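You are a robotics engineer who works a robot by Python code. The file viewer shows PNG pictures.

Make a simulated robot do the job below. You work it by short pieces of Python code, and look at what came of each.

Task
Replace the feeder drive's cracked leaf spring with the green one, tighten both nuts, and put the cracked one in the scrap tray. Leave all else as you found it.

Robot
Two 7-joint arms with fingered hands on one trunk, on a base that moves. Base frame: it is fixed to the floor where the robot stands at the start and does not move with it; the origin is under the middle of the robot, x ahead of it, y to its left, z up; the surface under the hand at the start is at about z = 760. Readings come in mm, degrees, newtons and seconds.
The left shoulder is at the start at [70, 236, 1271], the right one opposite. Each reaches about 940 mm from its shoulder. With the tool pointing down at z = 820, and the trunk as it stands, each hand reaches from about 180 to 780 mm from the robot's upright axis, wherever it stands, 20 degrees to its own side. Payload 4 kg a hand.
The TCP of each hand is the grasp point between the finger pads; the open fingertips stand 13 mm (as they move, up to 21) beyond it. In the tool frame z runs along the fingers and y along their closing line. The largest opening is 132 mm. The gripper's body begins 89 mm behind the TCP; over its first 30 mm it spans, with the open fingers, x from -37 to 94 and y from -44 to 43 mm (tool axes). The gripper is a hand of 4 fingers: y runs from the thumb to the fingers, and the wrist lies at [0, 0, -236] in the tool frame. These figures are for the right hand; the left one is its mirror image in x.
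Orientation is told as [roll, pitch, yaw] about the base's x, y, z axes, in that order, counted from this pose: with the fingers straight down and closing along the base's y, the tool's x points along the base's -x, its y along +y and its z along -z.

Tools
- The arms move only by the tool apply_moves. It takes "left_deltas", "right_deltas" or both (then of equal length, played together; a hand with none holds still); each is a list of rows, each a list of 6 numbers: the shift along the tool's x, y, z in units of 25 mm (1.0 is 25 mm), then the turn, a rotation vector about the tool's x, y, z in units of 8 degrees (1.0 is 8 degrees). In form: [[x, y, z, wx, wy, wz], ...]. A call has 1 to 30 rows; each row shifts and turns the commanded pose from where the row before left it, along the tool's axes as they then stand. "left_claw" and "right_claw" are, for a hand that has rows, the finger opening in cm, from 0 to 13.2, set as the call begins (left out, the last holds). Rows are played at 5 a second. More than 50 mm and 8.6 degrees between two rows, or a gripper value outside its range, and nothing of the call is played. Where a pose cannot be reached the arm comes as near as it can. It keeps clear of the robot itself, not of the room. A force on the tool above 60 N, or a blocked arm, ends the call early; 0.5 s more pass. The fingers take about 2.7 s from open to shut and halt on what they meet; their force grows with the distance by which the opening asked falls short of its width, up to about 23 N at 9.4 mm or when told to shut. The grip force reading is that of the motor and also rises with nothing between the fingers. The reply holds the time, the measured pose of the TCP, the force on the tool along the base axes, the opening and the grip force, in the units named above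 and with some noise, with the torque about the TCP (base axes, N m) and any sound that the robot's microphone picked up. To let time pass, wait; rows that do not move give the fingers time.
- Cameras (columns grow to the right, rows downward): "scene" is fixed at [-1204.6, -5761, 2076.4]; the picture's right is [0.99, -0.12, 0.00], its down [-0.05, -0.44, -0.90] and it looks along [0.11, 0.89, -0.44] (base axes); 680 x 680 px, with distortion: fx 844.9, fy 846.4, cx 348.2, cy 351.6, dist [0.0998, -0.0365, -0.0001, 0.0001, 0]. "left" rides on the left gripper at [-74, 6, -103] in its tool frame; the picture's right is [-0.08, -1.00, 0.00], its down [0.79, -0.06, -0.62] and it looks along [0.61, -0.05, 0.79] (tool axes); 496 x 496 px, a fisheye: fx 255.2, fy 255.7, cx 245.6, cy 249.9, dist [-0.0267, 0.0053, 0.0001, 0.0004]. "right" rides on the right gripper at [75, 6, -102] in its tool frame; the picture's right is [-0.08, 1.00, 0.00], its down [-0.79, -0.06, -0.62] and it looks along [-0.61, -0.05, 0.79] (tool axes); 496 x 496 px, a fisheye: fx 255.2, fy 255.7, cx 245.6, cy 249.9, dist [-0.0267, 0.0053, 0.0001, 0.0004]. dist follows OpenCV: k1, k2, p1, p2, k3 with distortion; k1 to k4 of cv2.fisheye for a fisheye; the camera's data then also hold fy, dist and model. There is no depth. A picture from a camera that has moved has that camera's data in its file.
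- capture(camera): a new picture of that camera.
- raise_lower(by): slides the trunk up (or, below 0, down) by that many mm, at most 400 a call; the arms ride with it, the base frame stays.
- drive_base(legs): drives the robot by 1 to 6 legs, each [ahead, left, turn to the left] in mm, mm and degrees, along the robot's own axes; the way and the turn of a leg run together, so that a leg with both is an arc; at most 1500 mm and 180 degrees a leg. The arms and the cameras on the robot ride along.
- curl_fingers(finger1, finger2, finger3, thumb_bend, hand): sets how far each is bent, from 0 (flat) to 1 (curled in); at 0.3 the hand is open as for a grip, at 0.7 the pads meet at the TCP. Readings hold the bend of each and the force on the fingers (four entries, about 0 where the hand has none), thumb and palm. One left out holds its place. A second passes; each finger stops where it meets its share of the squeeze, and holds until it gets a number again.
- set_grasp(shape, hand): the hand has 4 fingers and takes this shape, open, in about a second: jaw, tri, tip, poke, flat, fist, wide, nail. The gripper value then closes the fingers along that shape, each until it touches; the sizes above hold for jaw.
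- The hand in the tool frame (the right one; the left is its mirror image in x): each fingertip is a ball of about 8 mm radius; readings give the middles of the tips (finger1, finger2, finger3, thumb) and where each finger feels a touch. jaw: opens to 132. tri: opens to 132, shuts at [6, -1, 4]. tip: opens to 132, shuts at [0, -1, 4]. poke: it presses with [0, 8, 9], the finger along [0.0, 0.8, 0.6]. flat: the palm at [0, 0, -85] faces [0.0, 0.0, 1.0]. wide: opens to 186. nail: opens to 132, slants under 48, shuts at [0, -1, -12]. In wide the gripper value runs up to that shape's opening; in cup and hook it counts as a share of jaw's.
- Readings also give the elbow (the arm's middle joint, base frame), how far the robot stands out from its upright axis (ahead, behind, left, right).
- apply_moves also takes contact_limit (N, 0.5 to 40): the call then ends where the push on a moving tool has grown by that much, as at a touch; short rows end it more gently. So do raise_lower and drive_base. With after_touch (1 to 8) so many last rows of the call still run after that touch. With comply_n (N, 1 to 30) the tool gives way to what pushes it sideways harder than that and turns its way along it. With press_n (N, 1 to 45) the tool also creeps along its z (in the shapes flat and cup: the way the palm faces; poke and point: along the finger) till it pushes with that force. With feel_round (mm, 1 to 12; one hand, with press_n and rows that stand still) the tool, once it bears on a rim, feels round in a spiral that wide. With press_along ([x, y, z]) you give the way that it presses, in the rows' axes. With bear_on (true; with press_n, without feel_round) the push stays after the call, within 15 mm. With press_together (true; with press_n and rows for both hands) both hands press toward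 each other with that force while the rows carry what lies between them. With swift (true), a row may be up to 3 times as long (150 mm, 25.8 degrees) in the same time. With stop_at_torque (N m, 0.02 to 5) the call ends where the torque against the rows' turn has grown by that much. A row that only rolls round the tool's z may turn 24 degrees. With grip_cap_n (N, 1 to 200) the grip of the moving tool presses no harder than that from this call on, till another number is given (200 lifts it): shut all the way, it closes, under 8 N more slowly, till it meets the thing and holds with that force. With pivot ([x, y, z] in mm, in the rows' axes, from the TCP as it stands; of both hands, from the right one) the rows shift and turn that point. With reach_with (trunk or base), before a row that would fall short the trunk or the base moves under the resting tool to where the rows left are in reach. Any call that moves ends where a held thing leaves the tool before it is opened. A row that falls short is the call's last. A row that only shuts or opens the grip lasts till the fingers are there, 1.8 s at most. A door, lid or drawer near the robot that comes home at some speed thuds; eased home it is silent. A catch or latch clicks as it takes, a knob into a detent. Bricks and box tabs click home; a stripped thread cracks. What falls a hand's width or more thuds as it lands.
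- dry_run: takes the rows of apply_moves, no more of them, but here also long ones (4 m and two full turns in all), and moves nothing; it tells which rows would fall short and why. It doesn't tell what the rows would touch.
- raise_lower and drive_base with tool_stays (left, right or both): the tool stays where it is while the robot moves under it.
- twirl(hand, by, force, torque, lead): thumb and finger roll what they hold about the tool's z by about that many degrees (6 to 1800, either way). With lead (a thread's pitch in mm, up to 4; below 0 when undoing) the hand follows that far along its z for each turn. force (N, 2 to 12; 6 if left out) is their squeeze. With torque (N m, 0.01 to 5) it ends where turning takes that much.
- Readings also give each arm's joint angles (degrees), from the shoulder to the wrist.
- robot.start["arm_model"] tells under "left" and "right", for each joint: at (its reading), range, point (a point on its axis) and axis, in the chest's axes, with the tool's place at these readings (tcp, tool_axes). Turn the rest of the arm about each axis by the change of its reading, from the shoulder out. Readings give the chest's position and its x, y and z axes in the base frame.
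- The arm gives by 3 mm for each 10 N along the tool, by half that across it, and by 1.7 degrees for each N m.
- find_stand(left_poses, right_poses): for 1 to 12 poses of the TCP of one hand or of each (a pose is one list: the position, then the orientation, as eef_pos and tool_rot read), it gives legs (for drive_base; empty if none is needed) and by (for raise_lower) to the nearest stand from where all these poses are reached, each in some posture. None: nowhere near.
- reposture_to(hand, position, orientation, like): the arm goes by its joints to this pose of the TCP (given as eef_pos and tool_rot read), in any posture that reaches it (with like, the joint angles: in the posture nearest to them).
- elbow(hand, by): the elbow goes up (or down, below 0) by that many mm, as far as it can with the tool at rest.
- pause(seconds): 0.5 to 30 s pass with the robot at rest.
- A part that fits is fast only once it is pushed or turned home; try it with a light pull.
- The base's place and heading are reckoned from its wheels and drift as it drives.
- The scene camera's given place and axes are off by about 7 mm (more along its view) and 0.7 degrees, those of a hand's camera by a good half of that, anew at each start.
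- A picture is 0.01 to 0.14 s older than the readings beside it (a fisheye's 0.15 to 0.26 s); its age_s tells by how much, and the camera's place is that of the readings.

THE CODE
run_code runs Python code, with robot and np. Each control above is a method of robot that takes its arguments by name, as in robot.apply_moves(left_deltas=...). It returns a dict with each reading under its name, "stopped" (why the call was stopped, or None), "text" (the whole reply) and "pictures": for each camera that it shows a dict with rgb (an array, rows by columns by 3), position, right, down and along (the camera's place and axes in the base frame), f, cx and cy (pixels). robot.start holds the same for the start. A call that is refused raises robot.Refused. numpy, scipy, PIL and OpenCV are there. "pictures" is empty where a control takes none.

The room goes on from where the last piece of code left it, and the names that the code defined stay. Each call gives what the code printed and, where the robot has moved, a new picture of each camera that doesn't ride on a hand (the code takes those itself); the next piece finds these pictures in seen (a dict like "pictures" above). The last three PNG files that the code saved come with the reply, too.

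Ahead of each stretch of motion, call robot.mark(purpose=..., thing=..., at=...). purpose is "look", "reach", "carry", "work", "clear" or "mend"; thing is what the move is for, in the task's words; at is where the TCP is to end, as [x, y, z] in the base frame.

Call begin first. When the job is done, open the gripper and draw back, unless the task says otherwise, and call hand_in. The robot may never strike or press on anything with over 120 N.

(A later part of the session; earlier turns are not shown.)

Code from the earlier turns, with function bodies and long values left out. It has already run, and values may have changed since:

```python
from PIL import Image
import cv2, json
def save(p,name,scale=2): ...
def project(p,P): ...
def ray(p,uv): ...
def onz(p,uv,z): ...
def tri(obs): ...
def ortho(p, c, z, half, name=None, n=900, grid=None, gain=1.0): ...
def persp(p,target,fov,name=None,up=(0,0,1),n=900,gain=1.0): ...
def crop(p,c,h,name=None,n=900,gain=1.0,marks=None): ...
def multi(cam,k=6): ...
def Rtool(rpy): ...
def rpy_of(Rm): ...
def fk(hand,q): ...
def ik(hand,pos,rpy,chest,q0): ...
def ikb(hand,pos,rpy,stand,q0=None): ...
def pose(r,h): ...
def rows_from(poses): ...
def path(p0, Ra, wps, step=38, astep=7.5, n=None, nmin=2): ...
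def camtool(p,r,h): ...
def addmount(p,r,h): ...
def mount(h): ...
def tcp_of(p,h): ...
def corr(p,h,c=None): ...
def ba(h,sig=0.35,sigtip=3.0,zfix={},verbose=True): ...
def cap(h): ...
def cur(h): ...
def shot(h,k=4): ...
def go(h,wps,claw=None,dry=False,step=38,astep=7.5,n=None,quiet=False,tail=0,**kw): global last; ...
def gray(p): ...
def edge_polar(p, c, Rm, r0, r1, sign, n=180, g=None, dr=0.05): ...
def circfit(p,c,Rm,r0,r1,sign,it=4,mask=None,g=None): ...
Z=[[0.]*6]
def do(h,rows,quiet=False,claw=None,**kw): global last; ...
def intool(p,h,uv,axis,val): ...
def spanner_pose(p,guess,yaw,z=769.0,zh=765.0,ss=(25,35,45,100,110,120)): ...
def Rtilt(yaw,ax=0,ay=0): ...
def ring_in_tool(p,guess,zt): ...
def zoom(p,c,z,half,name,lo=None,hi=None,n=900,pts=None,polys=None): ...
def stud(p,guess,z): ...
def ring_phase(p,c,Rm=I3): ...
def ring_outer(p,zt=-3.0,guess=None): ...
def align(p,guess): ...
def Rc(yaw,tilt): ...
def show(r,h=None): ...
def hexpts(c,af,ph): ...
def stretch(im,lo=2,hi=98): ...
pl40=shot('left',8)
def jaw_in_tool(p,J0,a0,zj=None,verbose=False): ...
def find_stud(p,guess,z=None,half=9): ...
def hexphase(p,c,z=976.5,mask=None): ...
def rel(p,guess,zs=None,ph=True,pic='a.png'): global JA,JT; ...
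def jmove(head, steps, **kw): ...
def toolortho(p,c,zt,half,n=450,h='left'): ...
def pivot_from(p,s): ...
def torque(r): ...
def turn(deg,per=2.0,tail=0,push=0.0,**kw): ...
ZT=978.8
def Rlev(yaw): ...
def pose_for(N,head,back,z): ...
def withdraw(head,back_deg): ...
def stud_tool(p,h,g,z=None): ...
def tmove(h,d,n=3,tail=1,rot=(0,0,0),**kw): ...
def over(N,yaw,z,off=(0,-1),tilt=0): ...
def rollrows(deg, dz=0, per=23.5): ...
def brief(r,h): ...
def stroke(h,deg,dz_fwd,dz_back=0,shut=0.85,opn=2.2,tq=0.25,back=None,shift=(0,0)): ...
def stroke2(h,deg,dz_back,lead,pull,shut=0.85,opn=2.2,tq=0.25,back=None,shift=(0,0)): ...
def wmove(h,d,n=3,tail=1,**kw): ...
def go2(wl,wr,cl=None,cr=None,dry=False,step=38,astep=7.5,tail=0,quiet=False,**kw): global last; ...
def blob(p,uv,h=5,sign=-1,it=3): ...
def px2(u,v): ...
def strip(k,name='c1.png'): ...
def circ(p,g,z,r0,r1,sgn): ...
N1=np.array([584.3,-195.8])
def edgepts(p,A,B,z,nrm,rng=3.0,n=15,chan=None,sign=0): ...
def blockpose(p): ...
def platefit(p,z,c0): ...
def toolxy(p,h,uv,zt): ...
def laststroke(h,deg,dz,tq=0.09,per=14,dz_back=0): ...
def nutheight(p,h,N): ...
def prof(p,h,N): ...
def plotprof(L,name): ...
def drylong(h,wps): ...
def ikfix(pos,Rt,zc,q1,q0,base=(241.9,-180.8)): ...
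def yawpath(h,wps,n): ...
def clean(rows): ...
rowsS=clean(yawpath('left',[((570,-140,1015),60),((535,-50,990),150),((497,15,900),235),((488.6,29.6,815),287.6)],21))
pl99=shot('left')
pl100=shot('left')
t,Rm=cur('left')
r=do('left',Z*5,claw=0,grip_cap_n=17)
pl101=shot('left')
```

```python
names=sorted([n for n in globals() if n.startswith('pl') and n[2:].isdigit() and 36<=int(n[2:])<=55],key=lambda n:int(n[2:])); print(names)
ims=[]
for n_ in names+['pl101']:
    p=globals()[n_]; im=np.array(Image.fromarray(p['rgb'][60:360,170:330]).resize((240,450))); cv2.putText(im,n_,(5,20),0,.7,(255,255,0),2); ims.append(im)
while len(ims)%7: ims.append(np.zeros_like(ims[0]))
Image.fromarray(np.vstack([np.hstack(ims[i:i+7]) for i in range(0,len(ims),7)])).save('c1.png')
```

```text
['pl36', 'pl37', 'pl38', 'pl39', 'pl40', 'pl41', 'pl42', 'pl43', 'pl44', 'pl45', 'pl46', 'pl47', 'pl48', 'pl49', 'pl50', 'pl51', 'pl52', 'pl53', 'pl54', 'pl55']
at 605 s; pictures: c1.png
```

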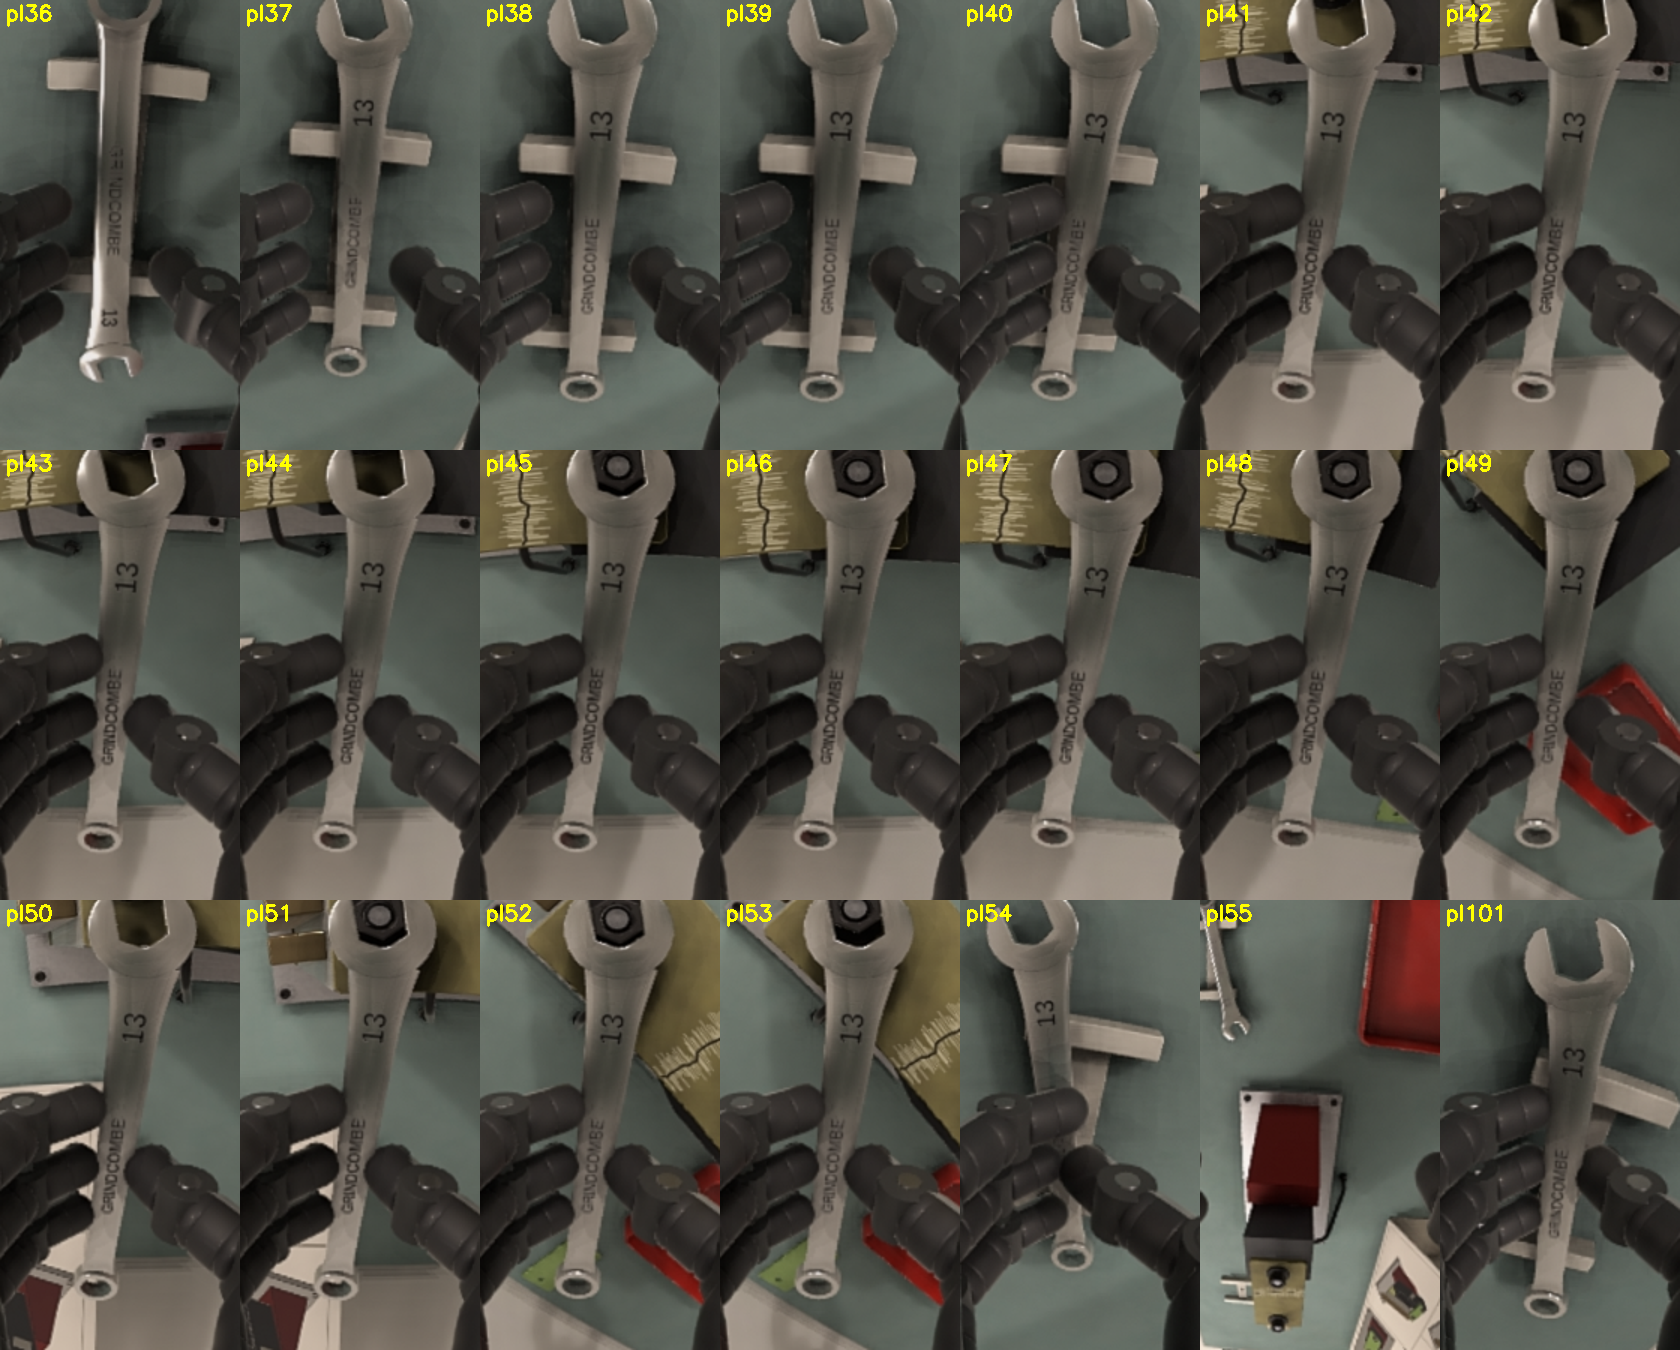

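```python
def tortho(p,z,x0=-100,x1=95,y0=-18,y1=14,s=7):
    t,Rm=tcp_of(p,'left'); X,Y=np.meshgrid(np.arange(x0,x1,1/s),np.arange(y0,y1,1/s))
    uv=project(p,t+np.stack([X.ravel(),Y.ravel(),np.full(X.size,z)],-1)@Rm.T).reshape(*X.shape,2).astype(np.float32)
    return cv2.remap(p['rgb'],uv[...,0],uv[...,1],cv2.INTER_CUBIC)
def match(ref,im,xa,xb,dx0,s=7,x0=-100,rng=5):
    T=ref[5*s:-5*s,int((xa-x0)*s):int((xb-x0)*s)].astype(np.float32).mean(2); a=int((xa+dx0-rng-x0)*s); a=max(a,0)
    S=im[:,a:int((xb+dx0+rng-x0)*s)].astype(np.float32).mean(2); c=cv2.matchTemplate(S,T,cv2.TM_CCOEFF_NORMED); i,j=np.unravel_index(c.argmax(),c.shape)
    return round((a+j)/s+x0-xa,2),round(i/s-5,2),round(float(c.max()),2)
ref=tortho(pl40,2.0); ims=[]
for n_,dx in [('pl40',0),('pl41',0),('pl45',0),('pl49',0),('pl50',0),('pl53',0),('pl100',9),('pl101',9)]:
    im=tortho(globals()[n_],2.0); print(n_,'13',match(ref,im,-56,-40,dx),'text',match(ref,im,-14,26,dx),'ring',match(ref,im,50,76,dx))
    im=im.copy(); cv2.putText(im,n_,(5,20),0,.7,(255,255,0),2); ims.append(im)
Image.fromarray(np.vstack([ims[i] for i in (0,2,5,6,7)])).save('c1.png')
```

```text
pl40 13 (np.float64(0.0), np.float64(0.0), 1.0) text (np.float64(0.0), np.float64(0.0), 1.0) ring (np.float64(0.0), np.float64(0.0), 1.0)
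pl41 13 (np.float64(-0.29), np.float64(0.86), 0.54) text (np.float64(2.57), np.float64(0.57), 0.85) ring (np.float64(2.0), np.float64(0.57), 0.91)
pl45 13 (np.float64(-0.29), np.float64(0.86), 0.71) text (np.float64(2.43), np.float64(0.14), 0.85) ring (np.float64(1.71), np.float64(-0.14), 0.9)
pl49 13 (np.float64(-5.0), np.float64(1.14), 0.55) text (np.float64(0.71), np.float64(0.0), 0.88) ring (np.float64(-1.71), np.float64(-1.0), 0.9)
pl50 13 (np.float64(0.0), np.float64(0.43), 0.17) text (np.float64(4.43), np.float64(0.0), 0.75) ring (np.float64(0.57), np.float64(-0.57), 0.85)
pl53 13 (np.float64(0.0), np.float64(1.14), 0.63) text (np.float64(2.57), np.float64(-0.14), 0.88) ring (np.float64(-1.0), np.float64(-1.14), 0.89)
pl100 13 (np.float64(11.0), np.float64(1.14), 0.5) text (np.float64(13.57), np.float64(-1.86), 0.76) ring (np.float64(14.0), np.float64(-4.29), 0.58)
pl101 13 (np.float64(6.29), np.float64(-0.86), 0.64) text (np.float64(4.0), np.float64(-3.86), 0.87) ring (np.float64(14.0), np.float64(-5.0), 0.69)
at 605 s; pictures: c1.png
```

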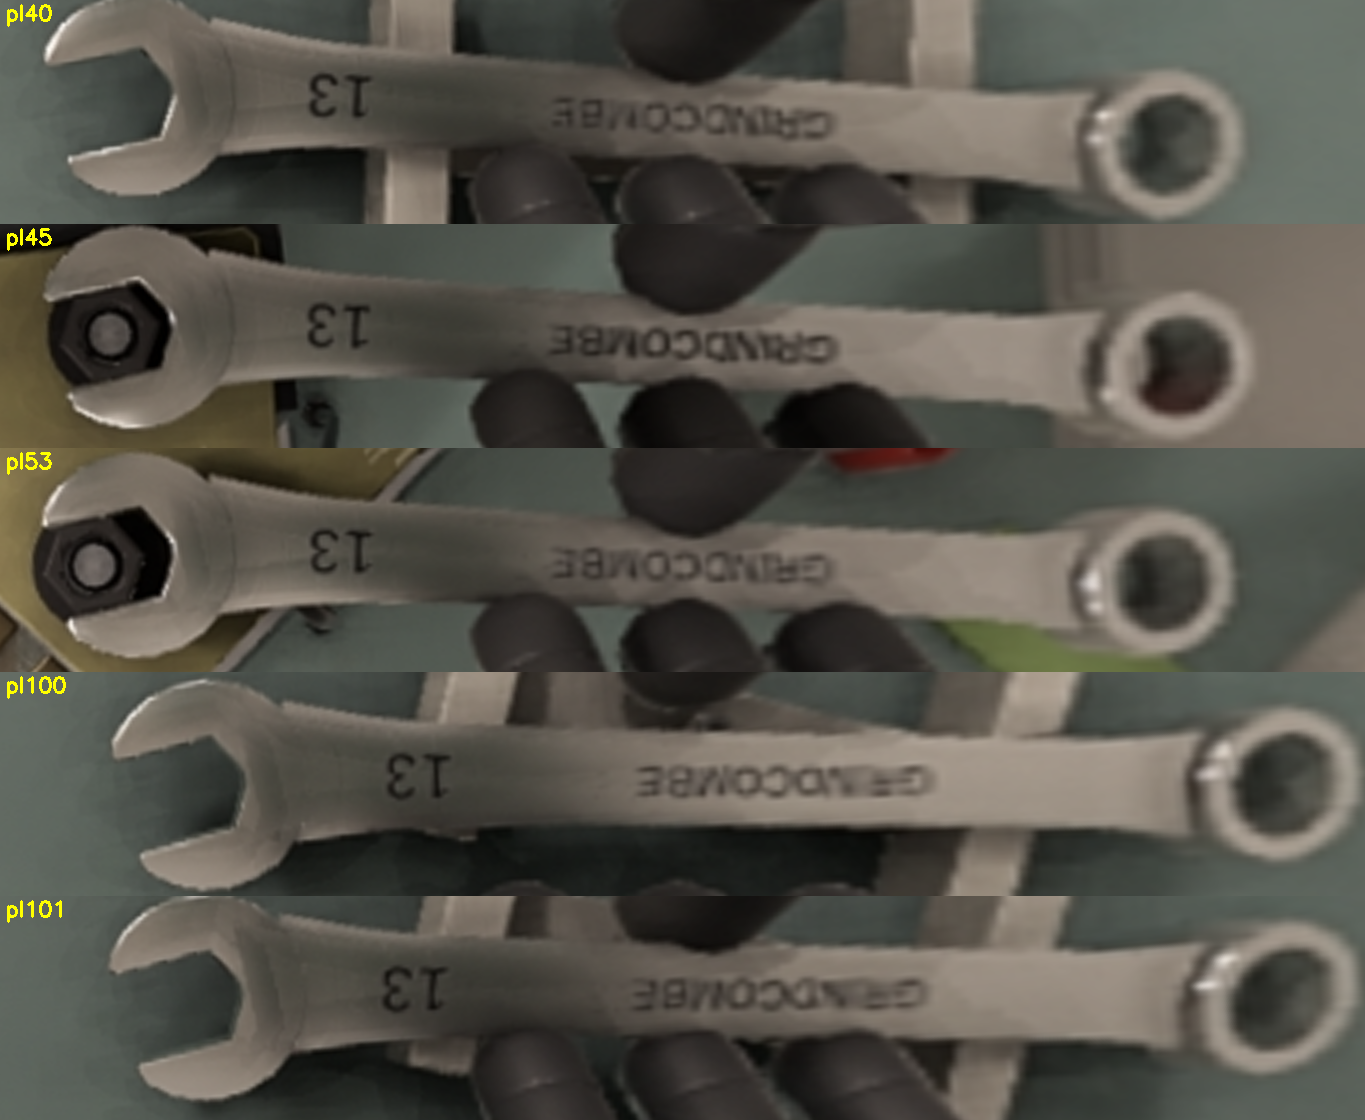

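```python
def applen(p,ref=None):
    im=tortho(p,2.0,x1=105,y0=-22,y1=18).astype(np.float32).mean(2); s=7
    R=tortho(pl100,2.0,x1=105,y0=-22,y1=18).astype(np.float32).mean(2); out=[]
    for xa,xb in [(-72,-54),(80,98)]:
        T=R[9*s:-9*s,int((xa+100)*s):int((xb+100)*s)]; a=int((xa-21+100)*s); S=im[:,a:int((xb+6+100)*s)]
        c=cv2.matchTemplate(S,T,cv2.TM_CCOEFF_NORMED); i,j=np.unravel_index(c.argmax(),c.shape); out.append(((a+j)/s-100-xa,i/s-9,c.max()))
    return np.round(out,2).tolist(), round(4.5+(out[1][0]-out[0][0])/1.5,2)
for n_ in ['pl40','pl41','pl45','pl49','pl50','pl53','pl101']: print(n_,applen(globals()[n_]))
robot.mark(purpose='mend',thing='spanner',at=[486,30,778.6])
t,Rm=cur('left')
r=do('left',Z*2+[list(np.r_[Rm.T@np.array([-1.0,-0.3,1.1])/25,0,0,0])]+Z*3,claw=2.0)
pl102=shot('left'); print(applen(pl102)); Image.fromarray(np.vstack([tortho(p,2.0,x1=105,y0=-22,y1=18) for p in (pl100,pl101,pl102)])).save('c1.png')
```

```text
pl40 ([[-10.57, -2.43, 0.89], [-16.57, 4.57, 0.96]], np.float64(0.5))
pl41 ([[-10.57, -1.14, 0.73], [-14.43, 5.14, 0.9]], np.float64(1.93))
pl45 ([[-10.43, -1.0, 0.79], [-14.86, 4.29, 0.91]], np.float64(1.55))
pl49 ([[-10.0, -0.86, 0.86], [-18.86, 3.43, 0.94]], np.float64(-1.4))
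pl50 ([[-10.29, -1.43, 0.73], [-16.14, 4.0, 0.71]], np.float64(0.6))
pl53 ([[-10.29, -0.71, 0.85], [-18.0, 3.29, 0.93]], np.float64(-0.64))
pl101 ([[-0.43, -1.86, 0.93], [-0.43, -1.71, 0.97]], np.float64(4.5))
t 607.1 stopped None
left [487.1, 30.8, 778.5] [3.0, -0.1, -72.7] F [-1.0, 0.2, 1.2] M [0.03, -0.02, 0.02] gap 19.1 grip 0.1 jaw
   ff [0.1, 0.0, 0.0, 0.1, 0.2, 0.0] tips [[-23.2, 18.2, 5.5], [0.1, 17.4, 5.2], [22.9, 18.8, 4.8], [-0.2, -20.1, 3.8]] touch None
   cur [486.29  30.71 779.08] [  3.04  -0.1  -72.72]
([[-0.71, -1.43, 0.98], [-5.43, -0.86, 0.98]], np.float64(1.36))
at 607 s; pictures: scene, c1.png
```

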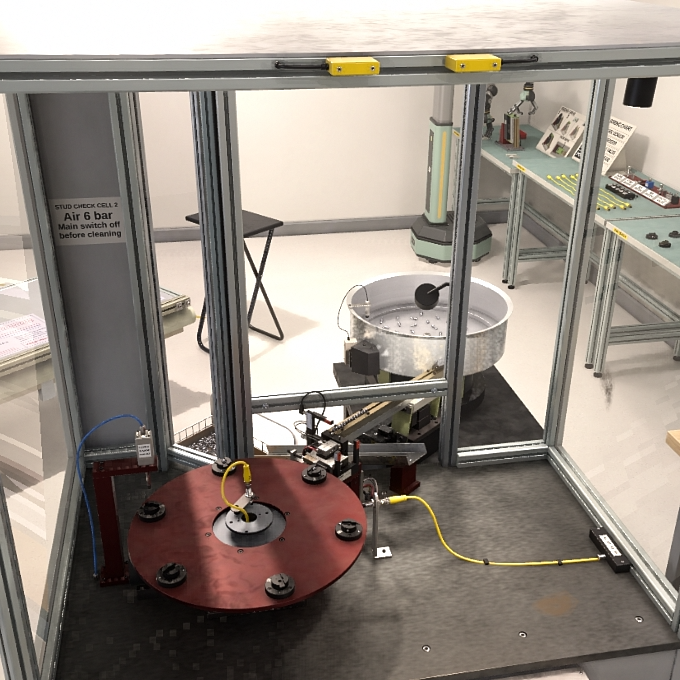

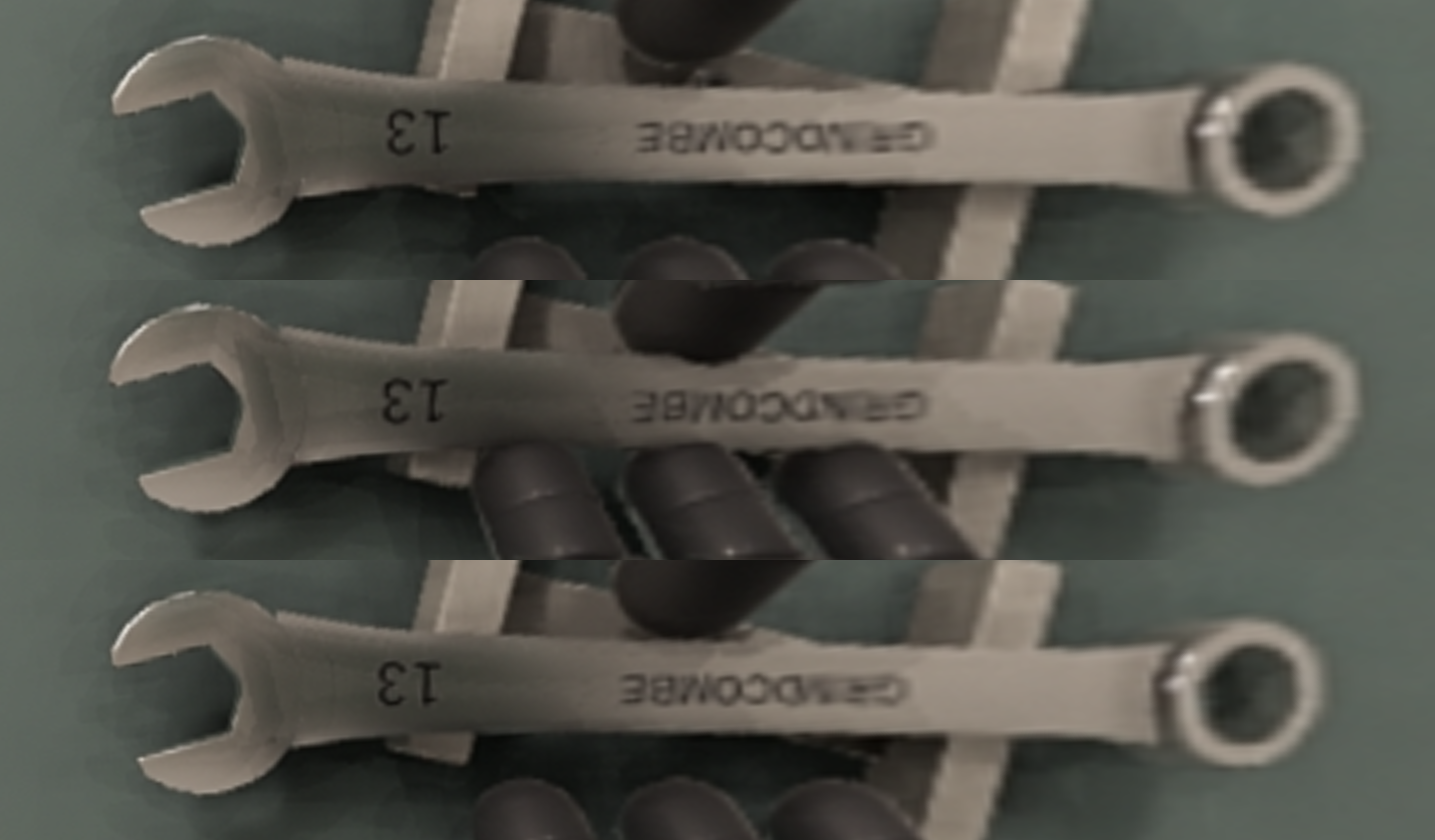

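```python
t,Rm=cur('left')
r=do('left',[list(np.r_[Rm.T@np.array([-0.9,-0.3,-0.3])/25,0,0,0])]+Z*4,claw=0,grip_cap_n=17)
pl103=shot('left'); print(applen(pl103)); Image.fromarray(np.vstack([tortho(p,2.0,x1=105,y0=-22,y1=18) for p in (pl40,pl102,pl103)])).save('c1.png')
print(jaw_in_tool(pl103,[-73,-3,1.3],14,verbose=True))
```

```text
t 608.6 stopped None
left [485.9, 30.3, 778.7] [3.0, -0.1, -72.7] F [0.1, 0.8, 0.3] M [0.03, 0.0, 0.0] gap 8.5 grip 16.8 jaw
   ff [5.1, 5.3, 5.0, 0.0, 15.4, 0.0] tips [[-22.9, 11.5, 5.5], [0.0, 11.7, 6.2], [22.9, 12.2, 5.0], [-0.2, -13.5, 3.4]] touch [[-23.3, 5.9, 4.6], [-0.4, 6.6, 4.6], [21.8, 6.5, 5.1], [-0.3, -7.6, 4.5]]
   cur [486.9   30.37 778.46] [  2.97  -0.03 -72.7 ]
([[-0.86, 0.43, 0.98], [-5.57, 3.14, 0.97]], np.float64(1.36))
jaw in tool [-72.74  -0.91] angle 14.1 width 13.04
(array([-72.74,  -0.91,   1.3 ]), np.float64(14.095274943908812), np.float64(13.040000000000001))
at 609 s; pictures: scene, c1.png
```

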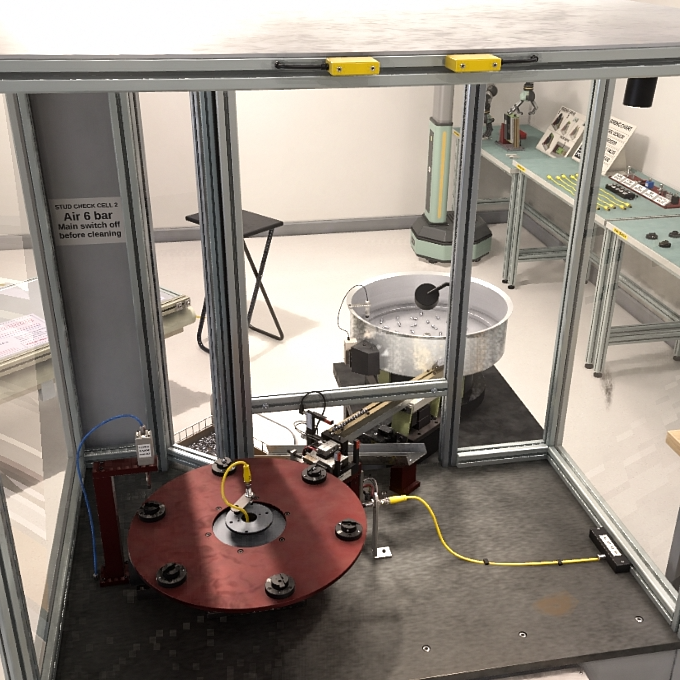

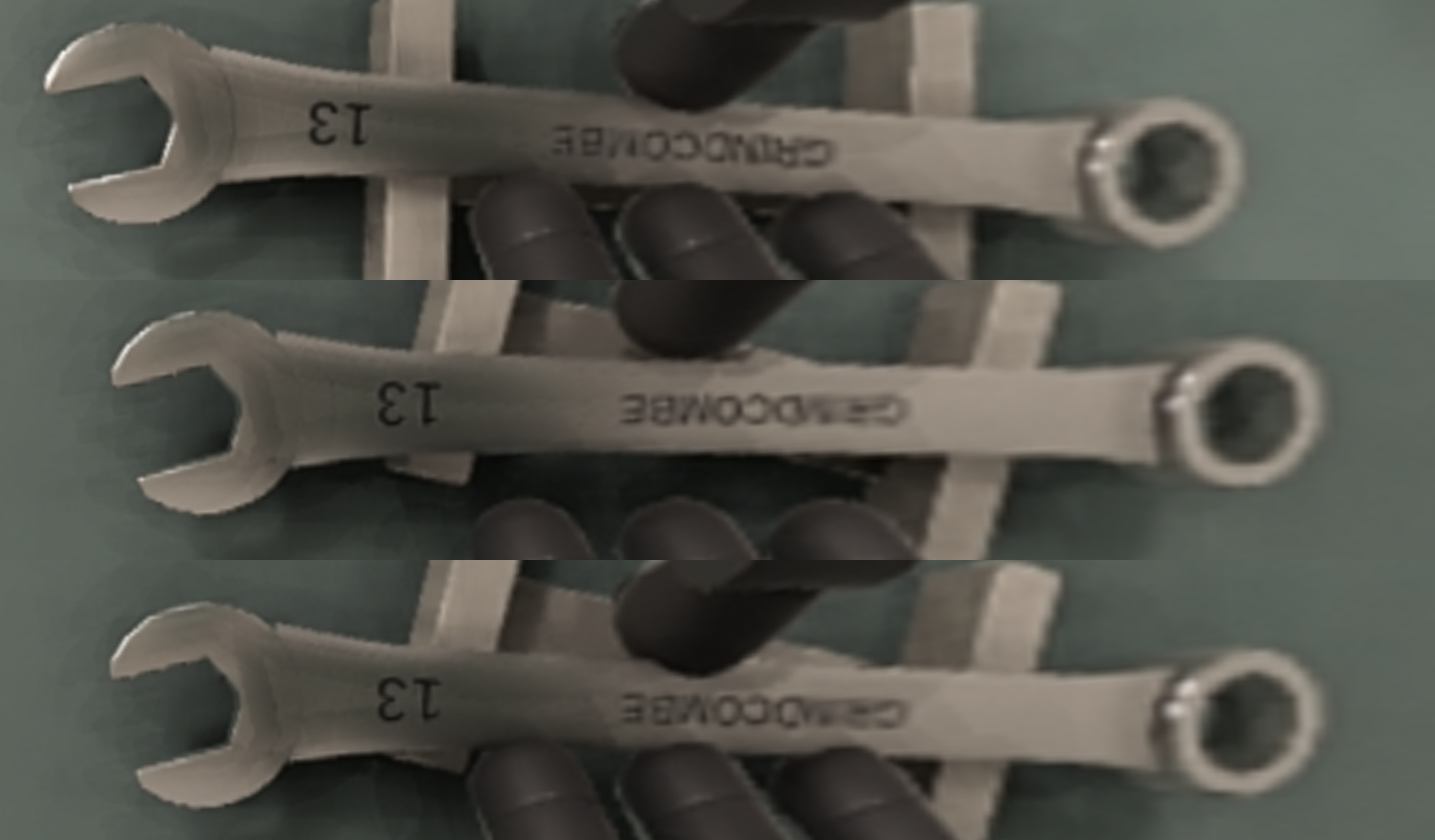

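```python
JT=np.array([-72.74,-0.91,1.3]); JA=14.1
robot.mark(purpose='carry',thing='spanner',at=[float(x) for x in pose_for(N1,225,0,ZT)[0]])
t,Rm=cur('left'); P1,R1=pose_for(N1,225,19,ZT); print(P1,rpy_of(R1))
w=[(t+[1,1,35],Rlev(286)),((520,32,920),Rlev(272)),((605,-35,995),Rlev(243)),(P1+[2,8,12],Rlev(213)),(P1,R1)]
d=go('left',w,dry=True,step=22,astep=5)
if 'every row' in d['text']:
    r=go('left',w,step=22,astep=5,tail=3); print(r['left_joint angles'])
    pl104=shot('left'); save(pl104,'l.png'); print(applen(pl104))
    s,head,ah,lf,ph=rel(pl104,N1)
```

```text
[ 660.58 -145.74  978.8 ] [   2.8    0.  -149.1]
22 rows left hand would fall short: row 5, 6 (row 5: joint 5, 7 at its end (1 is at the shoulder); short by 12.0 mm and 1.0 degrees; another posture of the arm reaches the last pose; with reach_with the robot looks for a place from which the rows are in reach)
left fingertips at the last pose, as now bent (base frame): [[646.0, -167.0, 974.0], [666.0, -156.0, 974.0], [686.0, -144.0, 975.0], [653.0, -134.0, 975.0]]
at 609 s; pictures: scene
```

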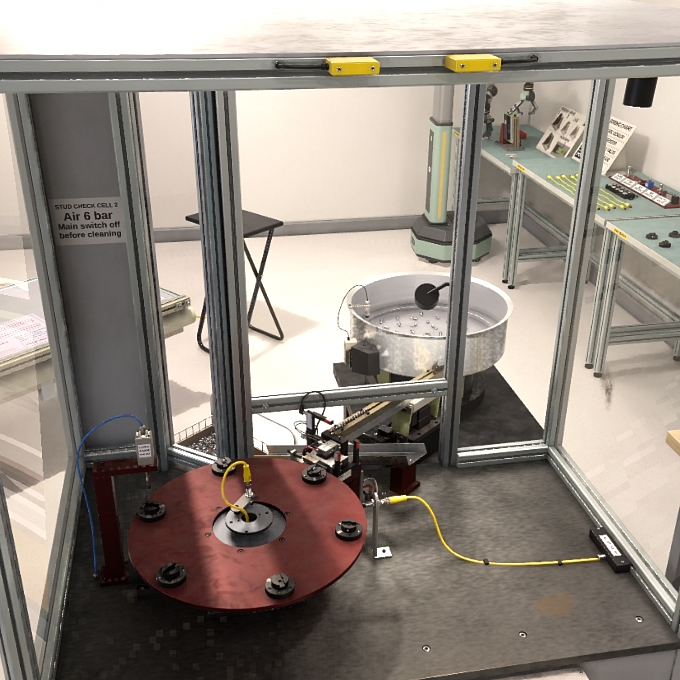

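```python
w=[(t+[2,1,22],Rlev(285)),((520,34,860),Rlev(262)),((585,0,960),Rlev(236)),((645,-90,998),Rlev(218)),(P1+[2,6,8],Rlev(211.5)),(P1,R1)]
d=go('left',w,dry=True,step=22,astep=5)
if 'every row' in d['text']:
    r=go('left',w,step=22,astep=5,tail=3); print(r['left_joint angles'])
    pl104=shot('left'); save(pl104,'l.png'); print(applen(pl104))
    s,head,ah,lf,ph=rel(pl104,N1)
```

```text
22 rows every row is in reach
left fingertips at the last pose, as now bent (base frame): [[646.0, -167.0, 975.0], [666.0, -156.0, 974.0], [686.0, -144.0, 975.0], [653.0, -133.0, 976.0]]
t 614.3 stopped None
left [661.3, -144.3, 981.2] [2.9, 0.3, -149.2] F [0.3, 0.3, 0.0] M [0.01, 0.02, 0.04] gap 9.1 grip 17.1 jaw
   ff [5.1, 6.4, 4.9, 0.0, 16.4, 0.0] tips [[-22.9, 11.5, 5.5], [0.3, 11.2, 4.9], [22.9, 12.2, 5.0], [-0.2, -13.5, 3.4]] touch [[-23.1, 6.1, 4.9], [0.4, 5.7, 4.3], [23.3, 6.6, 5.3], [-0.2, -7.9, 4.0]]
   cur [ 662.23 -144.58  982.09] [   3.04    0.37 -149.16]
[95.8, 18.5, -110.4, 114.5, -68.6, -4.7, 125.3]
([[-1.0, 0.57, 0.8], [-4.71, 3.0, 0.76]], np.float64(2.02))
jaw tool [-72.93  -0.83] a 14.3 w 13.04 | head 225.1 jaw z 980.3 | stud [ 584.5  -194.17] r 3.02 | ahead 19.50 left -1.35 | hex 45.0 off -0.1
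at 614 s; pictures: scene, l.png, a.png
```

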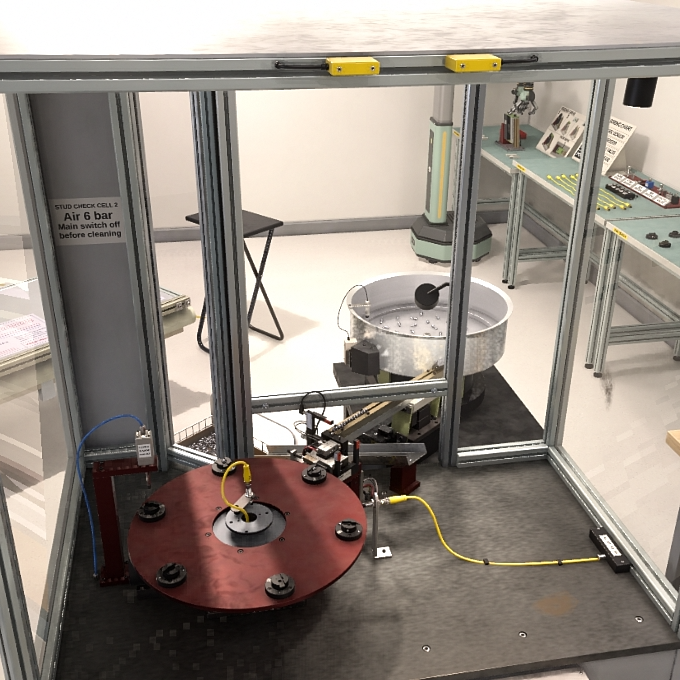

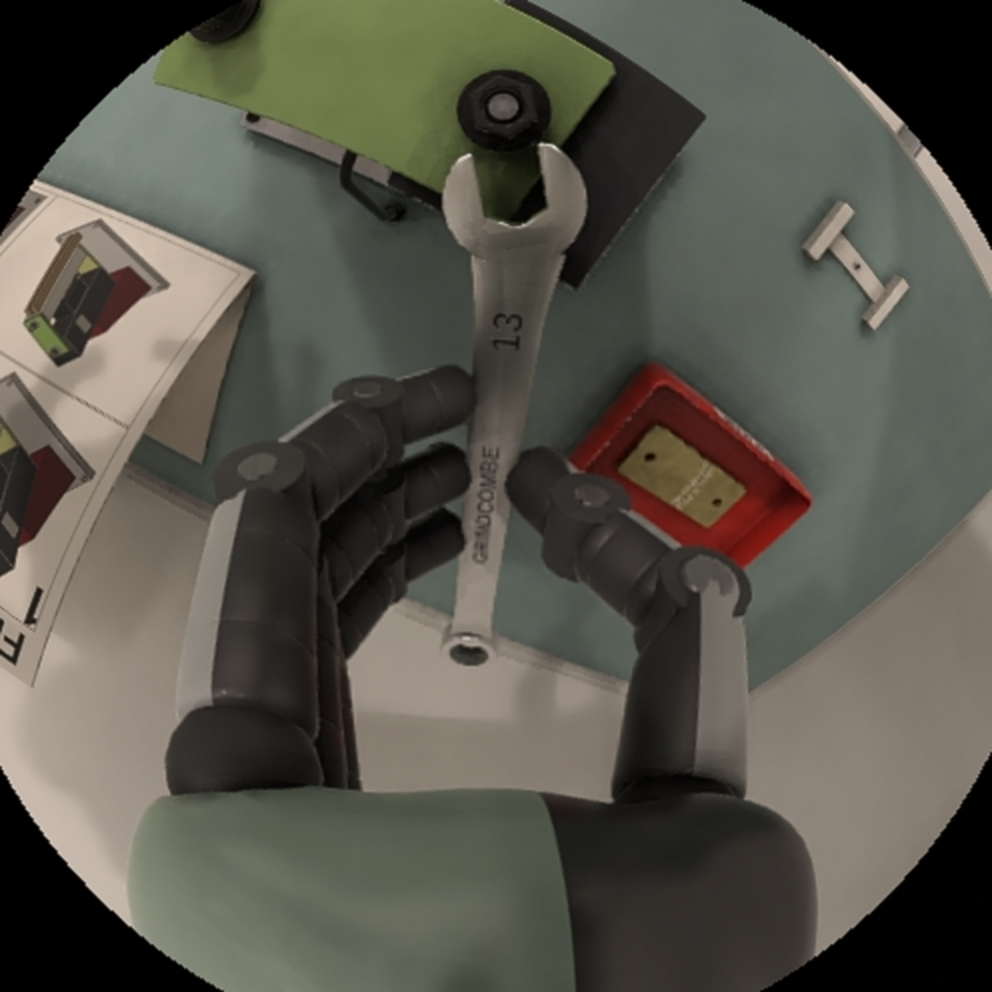

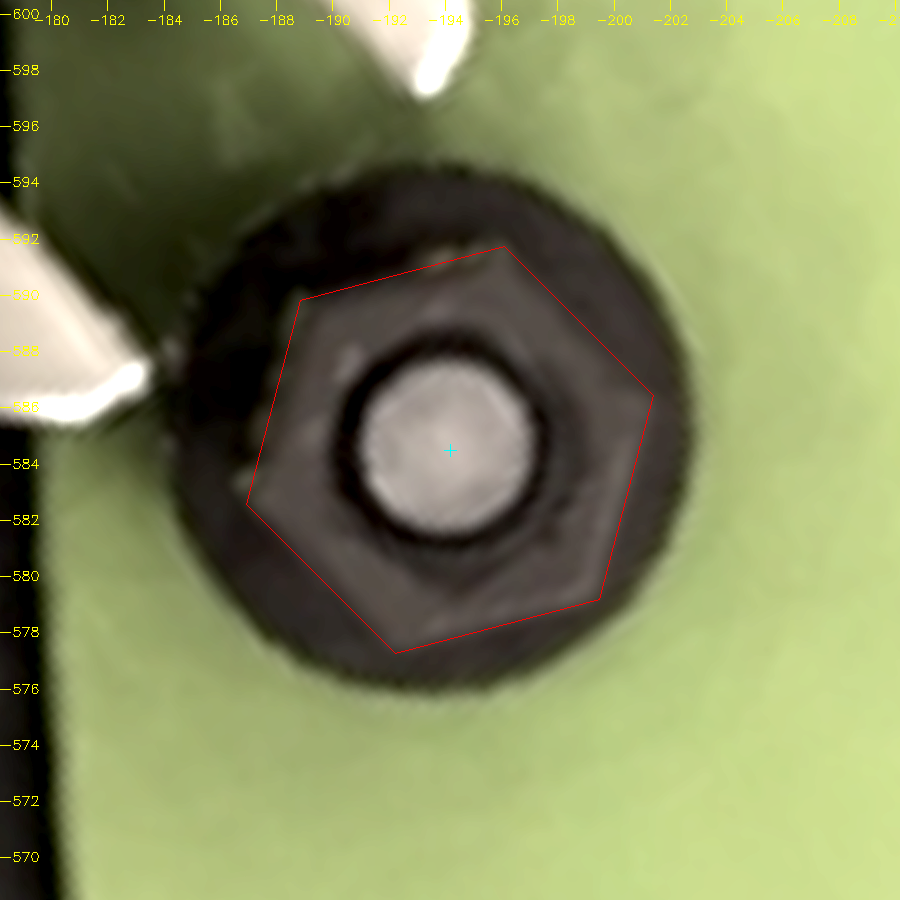

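```python
r=jmove(head,[(1.0,-0.7,-1.3),(1.0,-0.65,-1.3),(0,0,0),(0,0,0),(0,0,0)],quiet=True); brief(r,'left')
pl105=shot('left'); print(applen(pl105)); s,head,ah,lf,ph=rel(pl105,s)
if abs(lf)<0.9:
    robot.mark(purpose='work',thing='left nut',at=[float(x) for x in pose_for(N1,155,0,ZT)[0]])
    a=ah-1.3
    r=jmove(head,[(2.0,lf,0),(2.5,0,0),(3,0,0),(3,0,0),(3,0,0),(a-13.5,0,0),(0,0,0),(0,0,0)],contact_limit=4)
    pl106=shot('left'); print(applen(pl106)); s,head,ah,lf,ph=rel(pl106,s,pic='b.png')
```

```text
t 615.4 None [658.7, -145.3, 976.9] -149.1 F [-0.5, 0.4, 0.3] Mz 0.01 gap 9.1 ff 6.3 16.4 [0.3, 5.3, 4.6] [-0.1, -7.8, 3.3] X
([[-1.0, 0.57, 0.82], [-4.71, 3.0, 0.76]], np.float64(2.02))
jaw tool [-72.91  -0.92] a 14.4 w 13.04 | head 225.2 jaw z 976.3 | stud [ 583.66 -194.76] r 3.04 | ahead 17.37 left 1.63 | hex 42.5 off -2.7
at 615 s; pictures: scene, a.png
```

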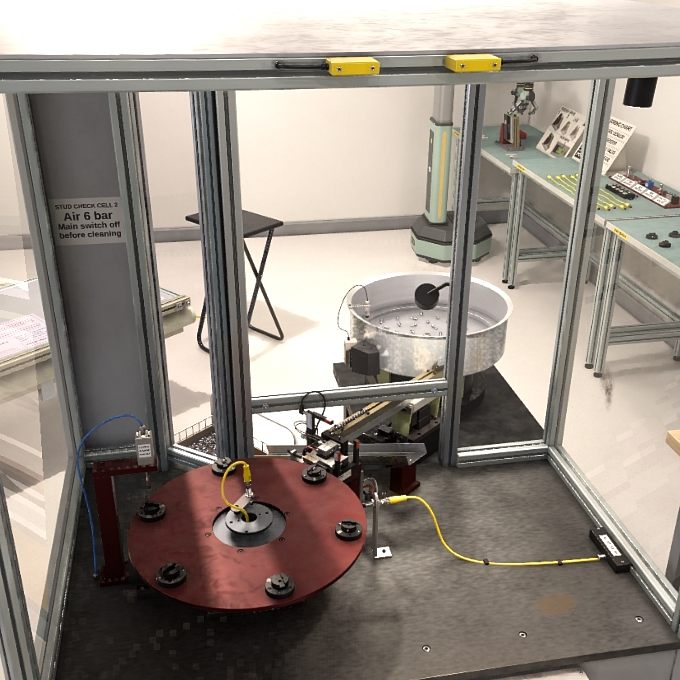

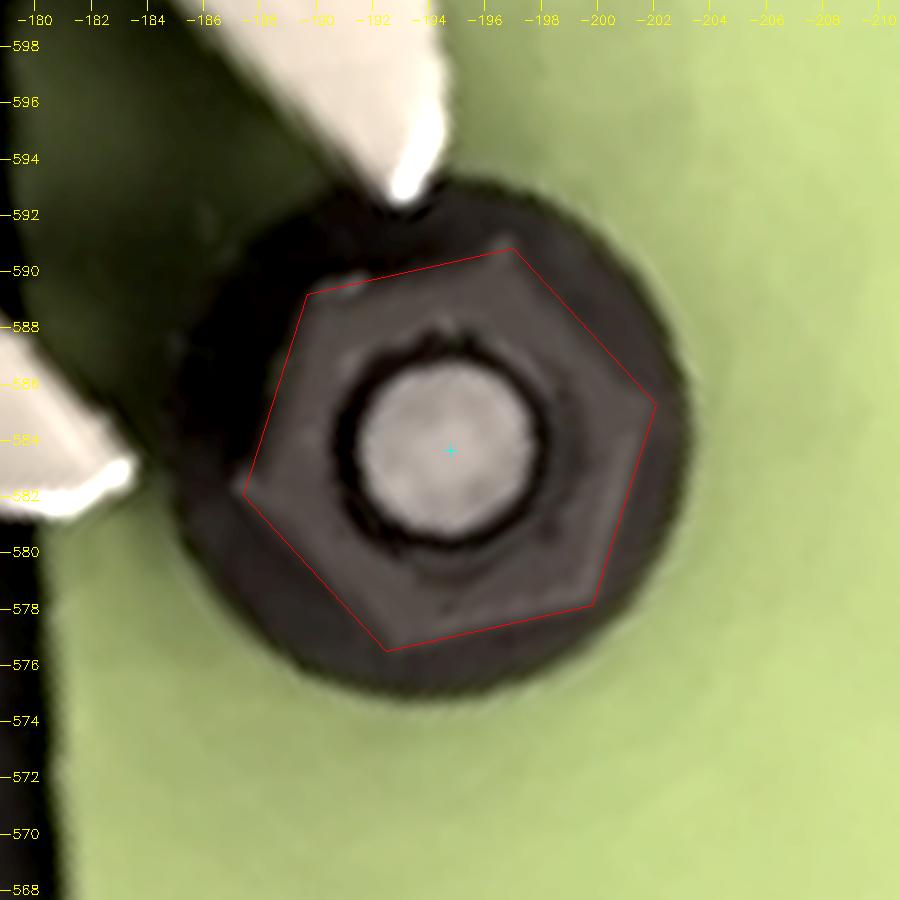

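```python
r=jmove(head,[(0,1.55,0.9),(0,0,0),(0,0,0),(0,0,0)],quiet=True); brief(r,'left')
pl105=shot('left'); print(applen(pl105)); s,head,ah,lf,ph=rel(pl105,s)
def slide_on(N,endhead):
    global s,head,ah,lf,ph,pin
    a=ah-1.3
    r=jmove(head,[(1.5,lf,0),(2.5,0,0),(3,0,0),(3,0,0),(3,0,0),(a-13.0,0,0),(0,0,0),(0,0,0)],contact_limit=4)
    pin=shot('left'); print(applen(pin)); s,head,ah,lf,ph=rel(pin,s,pic='b.png'); return r
if abs(lf)<0.8:
    robot.mark(purpose='work',thing='left nut',at=[float(x) for x in pose_for(N1,155,0,ZT)[0]])
    r=slide_on(N1,155)
```

```text
t 616.3 None [660.5, -145.5, 978.2] -149.1 F [0.4, 1.2, -0.3] Mz 0.02 gap 9.1 ff 6.4 16.4 [0.2, 6.5, 5.7] [-0.2, -8.5, 3.9] X
([[-1.0, 0.57, 0.82], [-4.71, 3.0, 0.76]], np.float64(2.02))
jaw tool [-72.93  -0.93] a 14.7 w 13.04 | head 225.6 jaw z 976.0 | stud [ 582.7  -195.24] r 2.99 | ahead 17.36 left -0.20 | hex 43.0 off -2.6
t 618.1 stopped None
left [647.8, -157.4, 978.8] [2.9, 0.4, -149.2] F [1.8, 1.7, -0.5] M [-0.02, -0.07, 0.0] gap 9.1 grip 16.8 jaw
   ff [5.2, 6.4, 5.1, 0.1, 16.6, 0.0] tips [[-22.9, 11.5, 5.5], [0.3, 11.2, 4.9], [22.9, 12.2, 5.0], [-0.2, -13.5, 3.4]] touch [[-23.2, 4.8, 4.8], [0.6, 5.7, 4.8], [23.4, 6.5, 5.1], [0.3, -7.8, 4.1]]
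   cur [ 649.11 -158.45  979.74] [   2.9     0.49 -149.16]
([[-0.71, 0.29, 0.83], [-3.71, 3.29, 0.76]], np.float64(2.5))
jaw tool [-72.73  -1.22] a 13.8 w 13.16 | head 224.6 jaw z 977.7 | stud [ 585.58 -195.18] r 3.03 | ahead 0.67 left -0.02 | hex 43.5 off -1.1
at 618 s; pictures: scene, a.png, b.png
```

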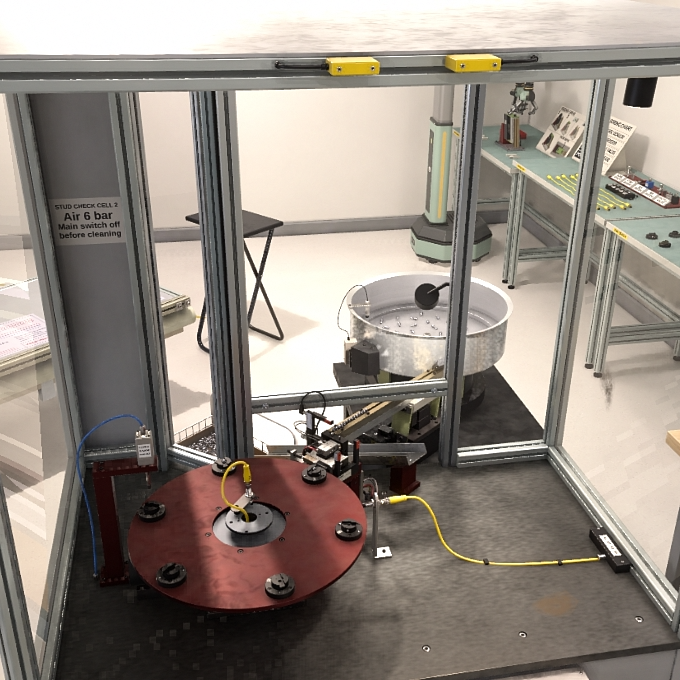

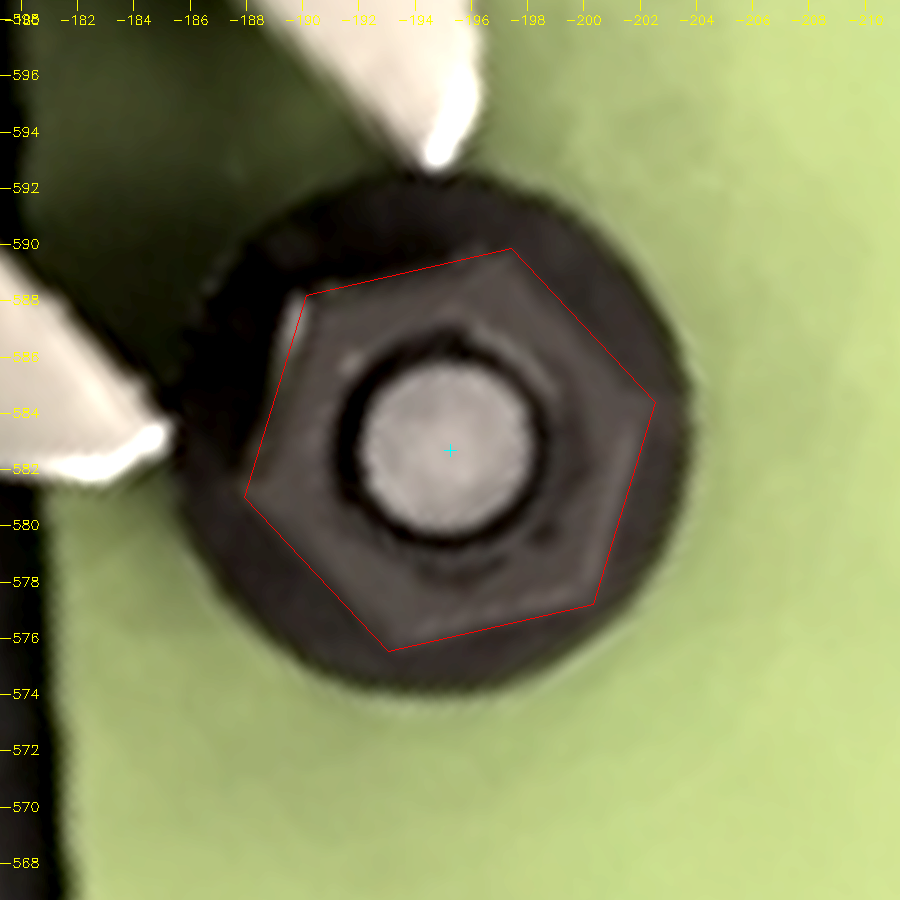

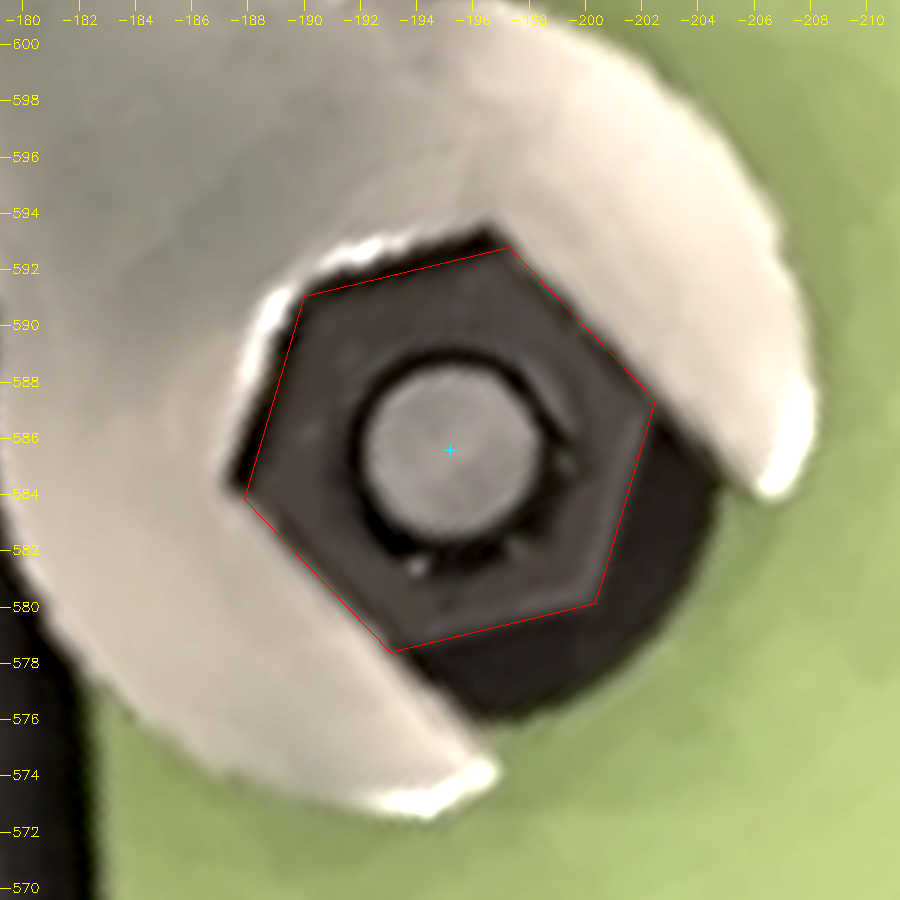

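```python
PIV=pivot_from(pin,s); print(PIV); JA_run=[JA]
r,T=turn(-21,per=3,tail=2,push=-0.3,contact_limit=7)
if not r['stopped'] and abs(T)<0.25:
    r,T=turn(-18,per=3,tail=2,contact_limit=6)
pl107=shot('left',2); print(applen(pl107)); s,head,ah,lf,ph=rel(pl107,s,pic='b.png')
```

```text
[-73.4   -1.19   3.32]
yaw 189.8 z 977.2 T 0.17 Frad 1.2 F [1.0, 1.6, -0.1] M [-0.03, 0.0, 0.07] ff [6.0, 6.4, 4.1, 0.0, 17.6, 0.1] gap 9.6 | jaw [-72.6   -0.91] a 13.6 w 13.2 head 203.5 ahead 0.8 | None []
yaw 172.3 z 976.5 T 0.24 Frad 3.5 F [3.8, 1.6, 0.0] M [0.0, 0.03, 0.08] ff [6.4, 6.0, 3.8, 0.1, 18.0, 0.0] gap 9.7 | jaw [-72.3    0.06] a 14.8 w 13.3 head 187.0 ahead 0.8 | None []
([[-0.14, 1.57, 0.81], [-6.43, 1.0, 0.94]], np.float64(0.31))
jaw tool [-72.29   0.07] a 14.9 w 13.32 | head 187.1 jaw z 976.9 | stud [ 584.22 -195.84] r 3.04 | ahead 0.87 left -0.13 | hex 9.0 off 1.9
at 622 s; pictures: scene, b.png
```

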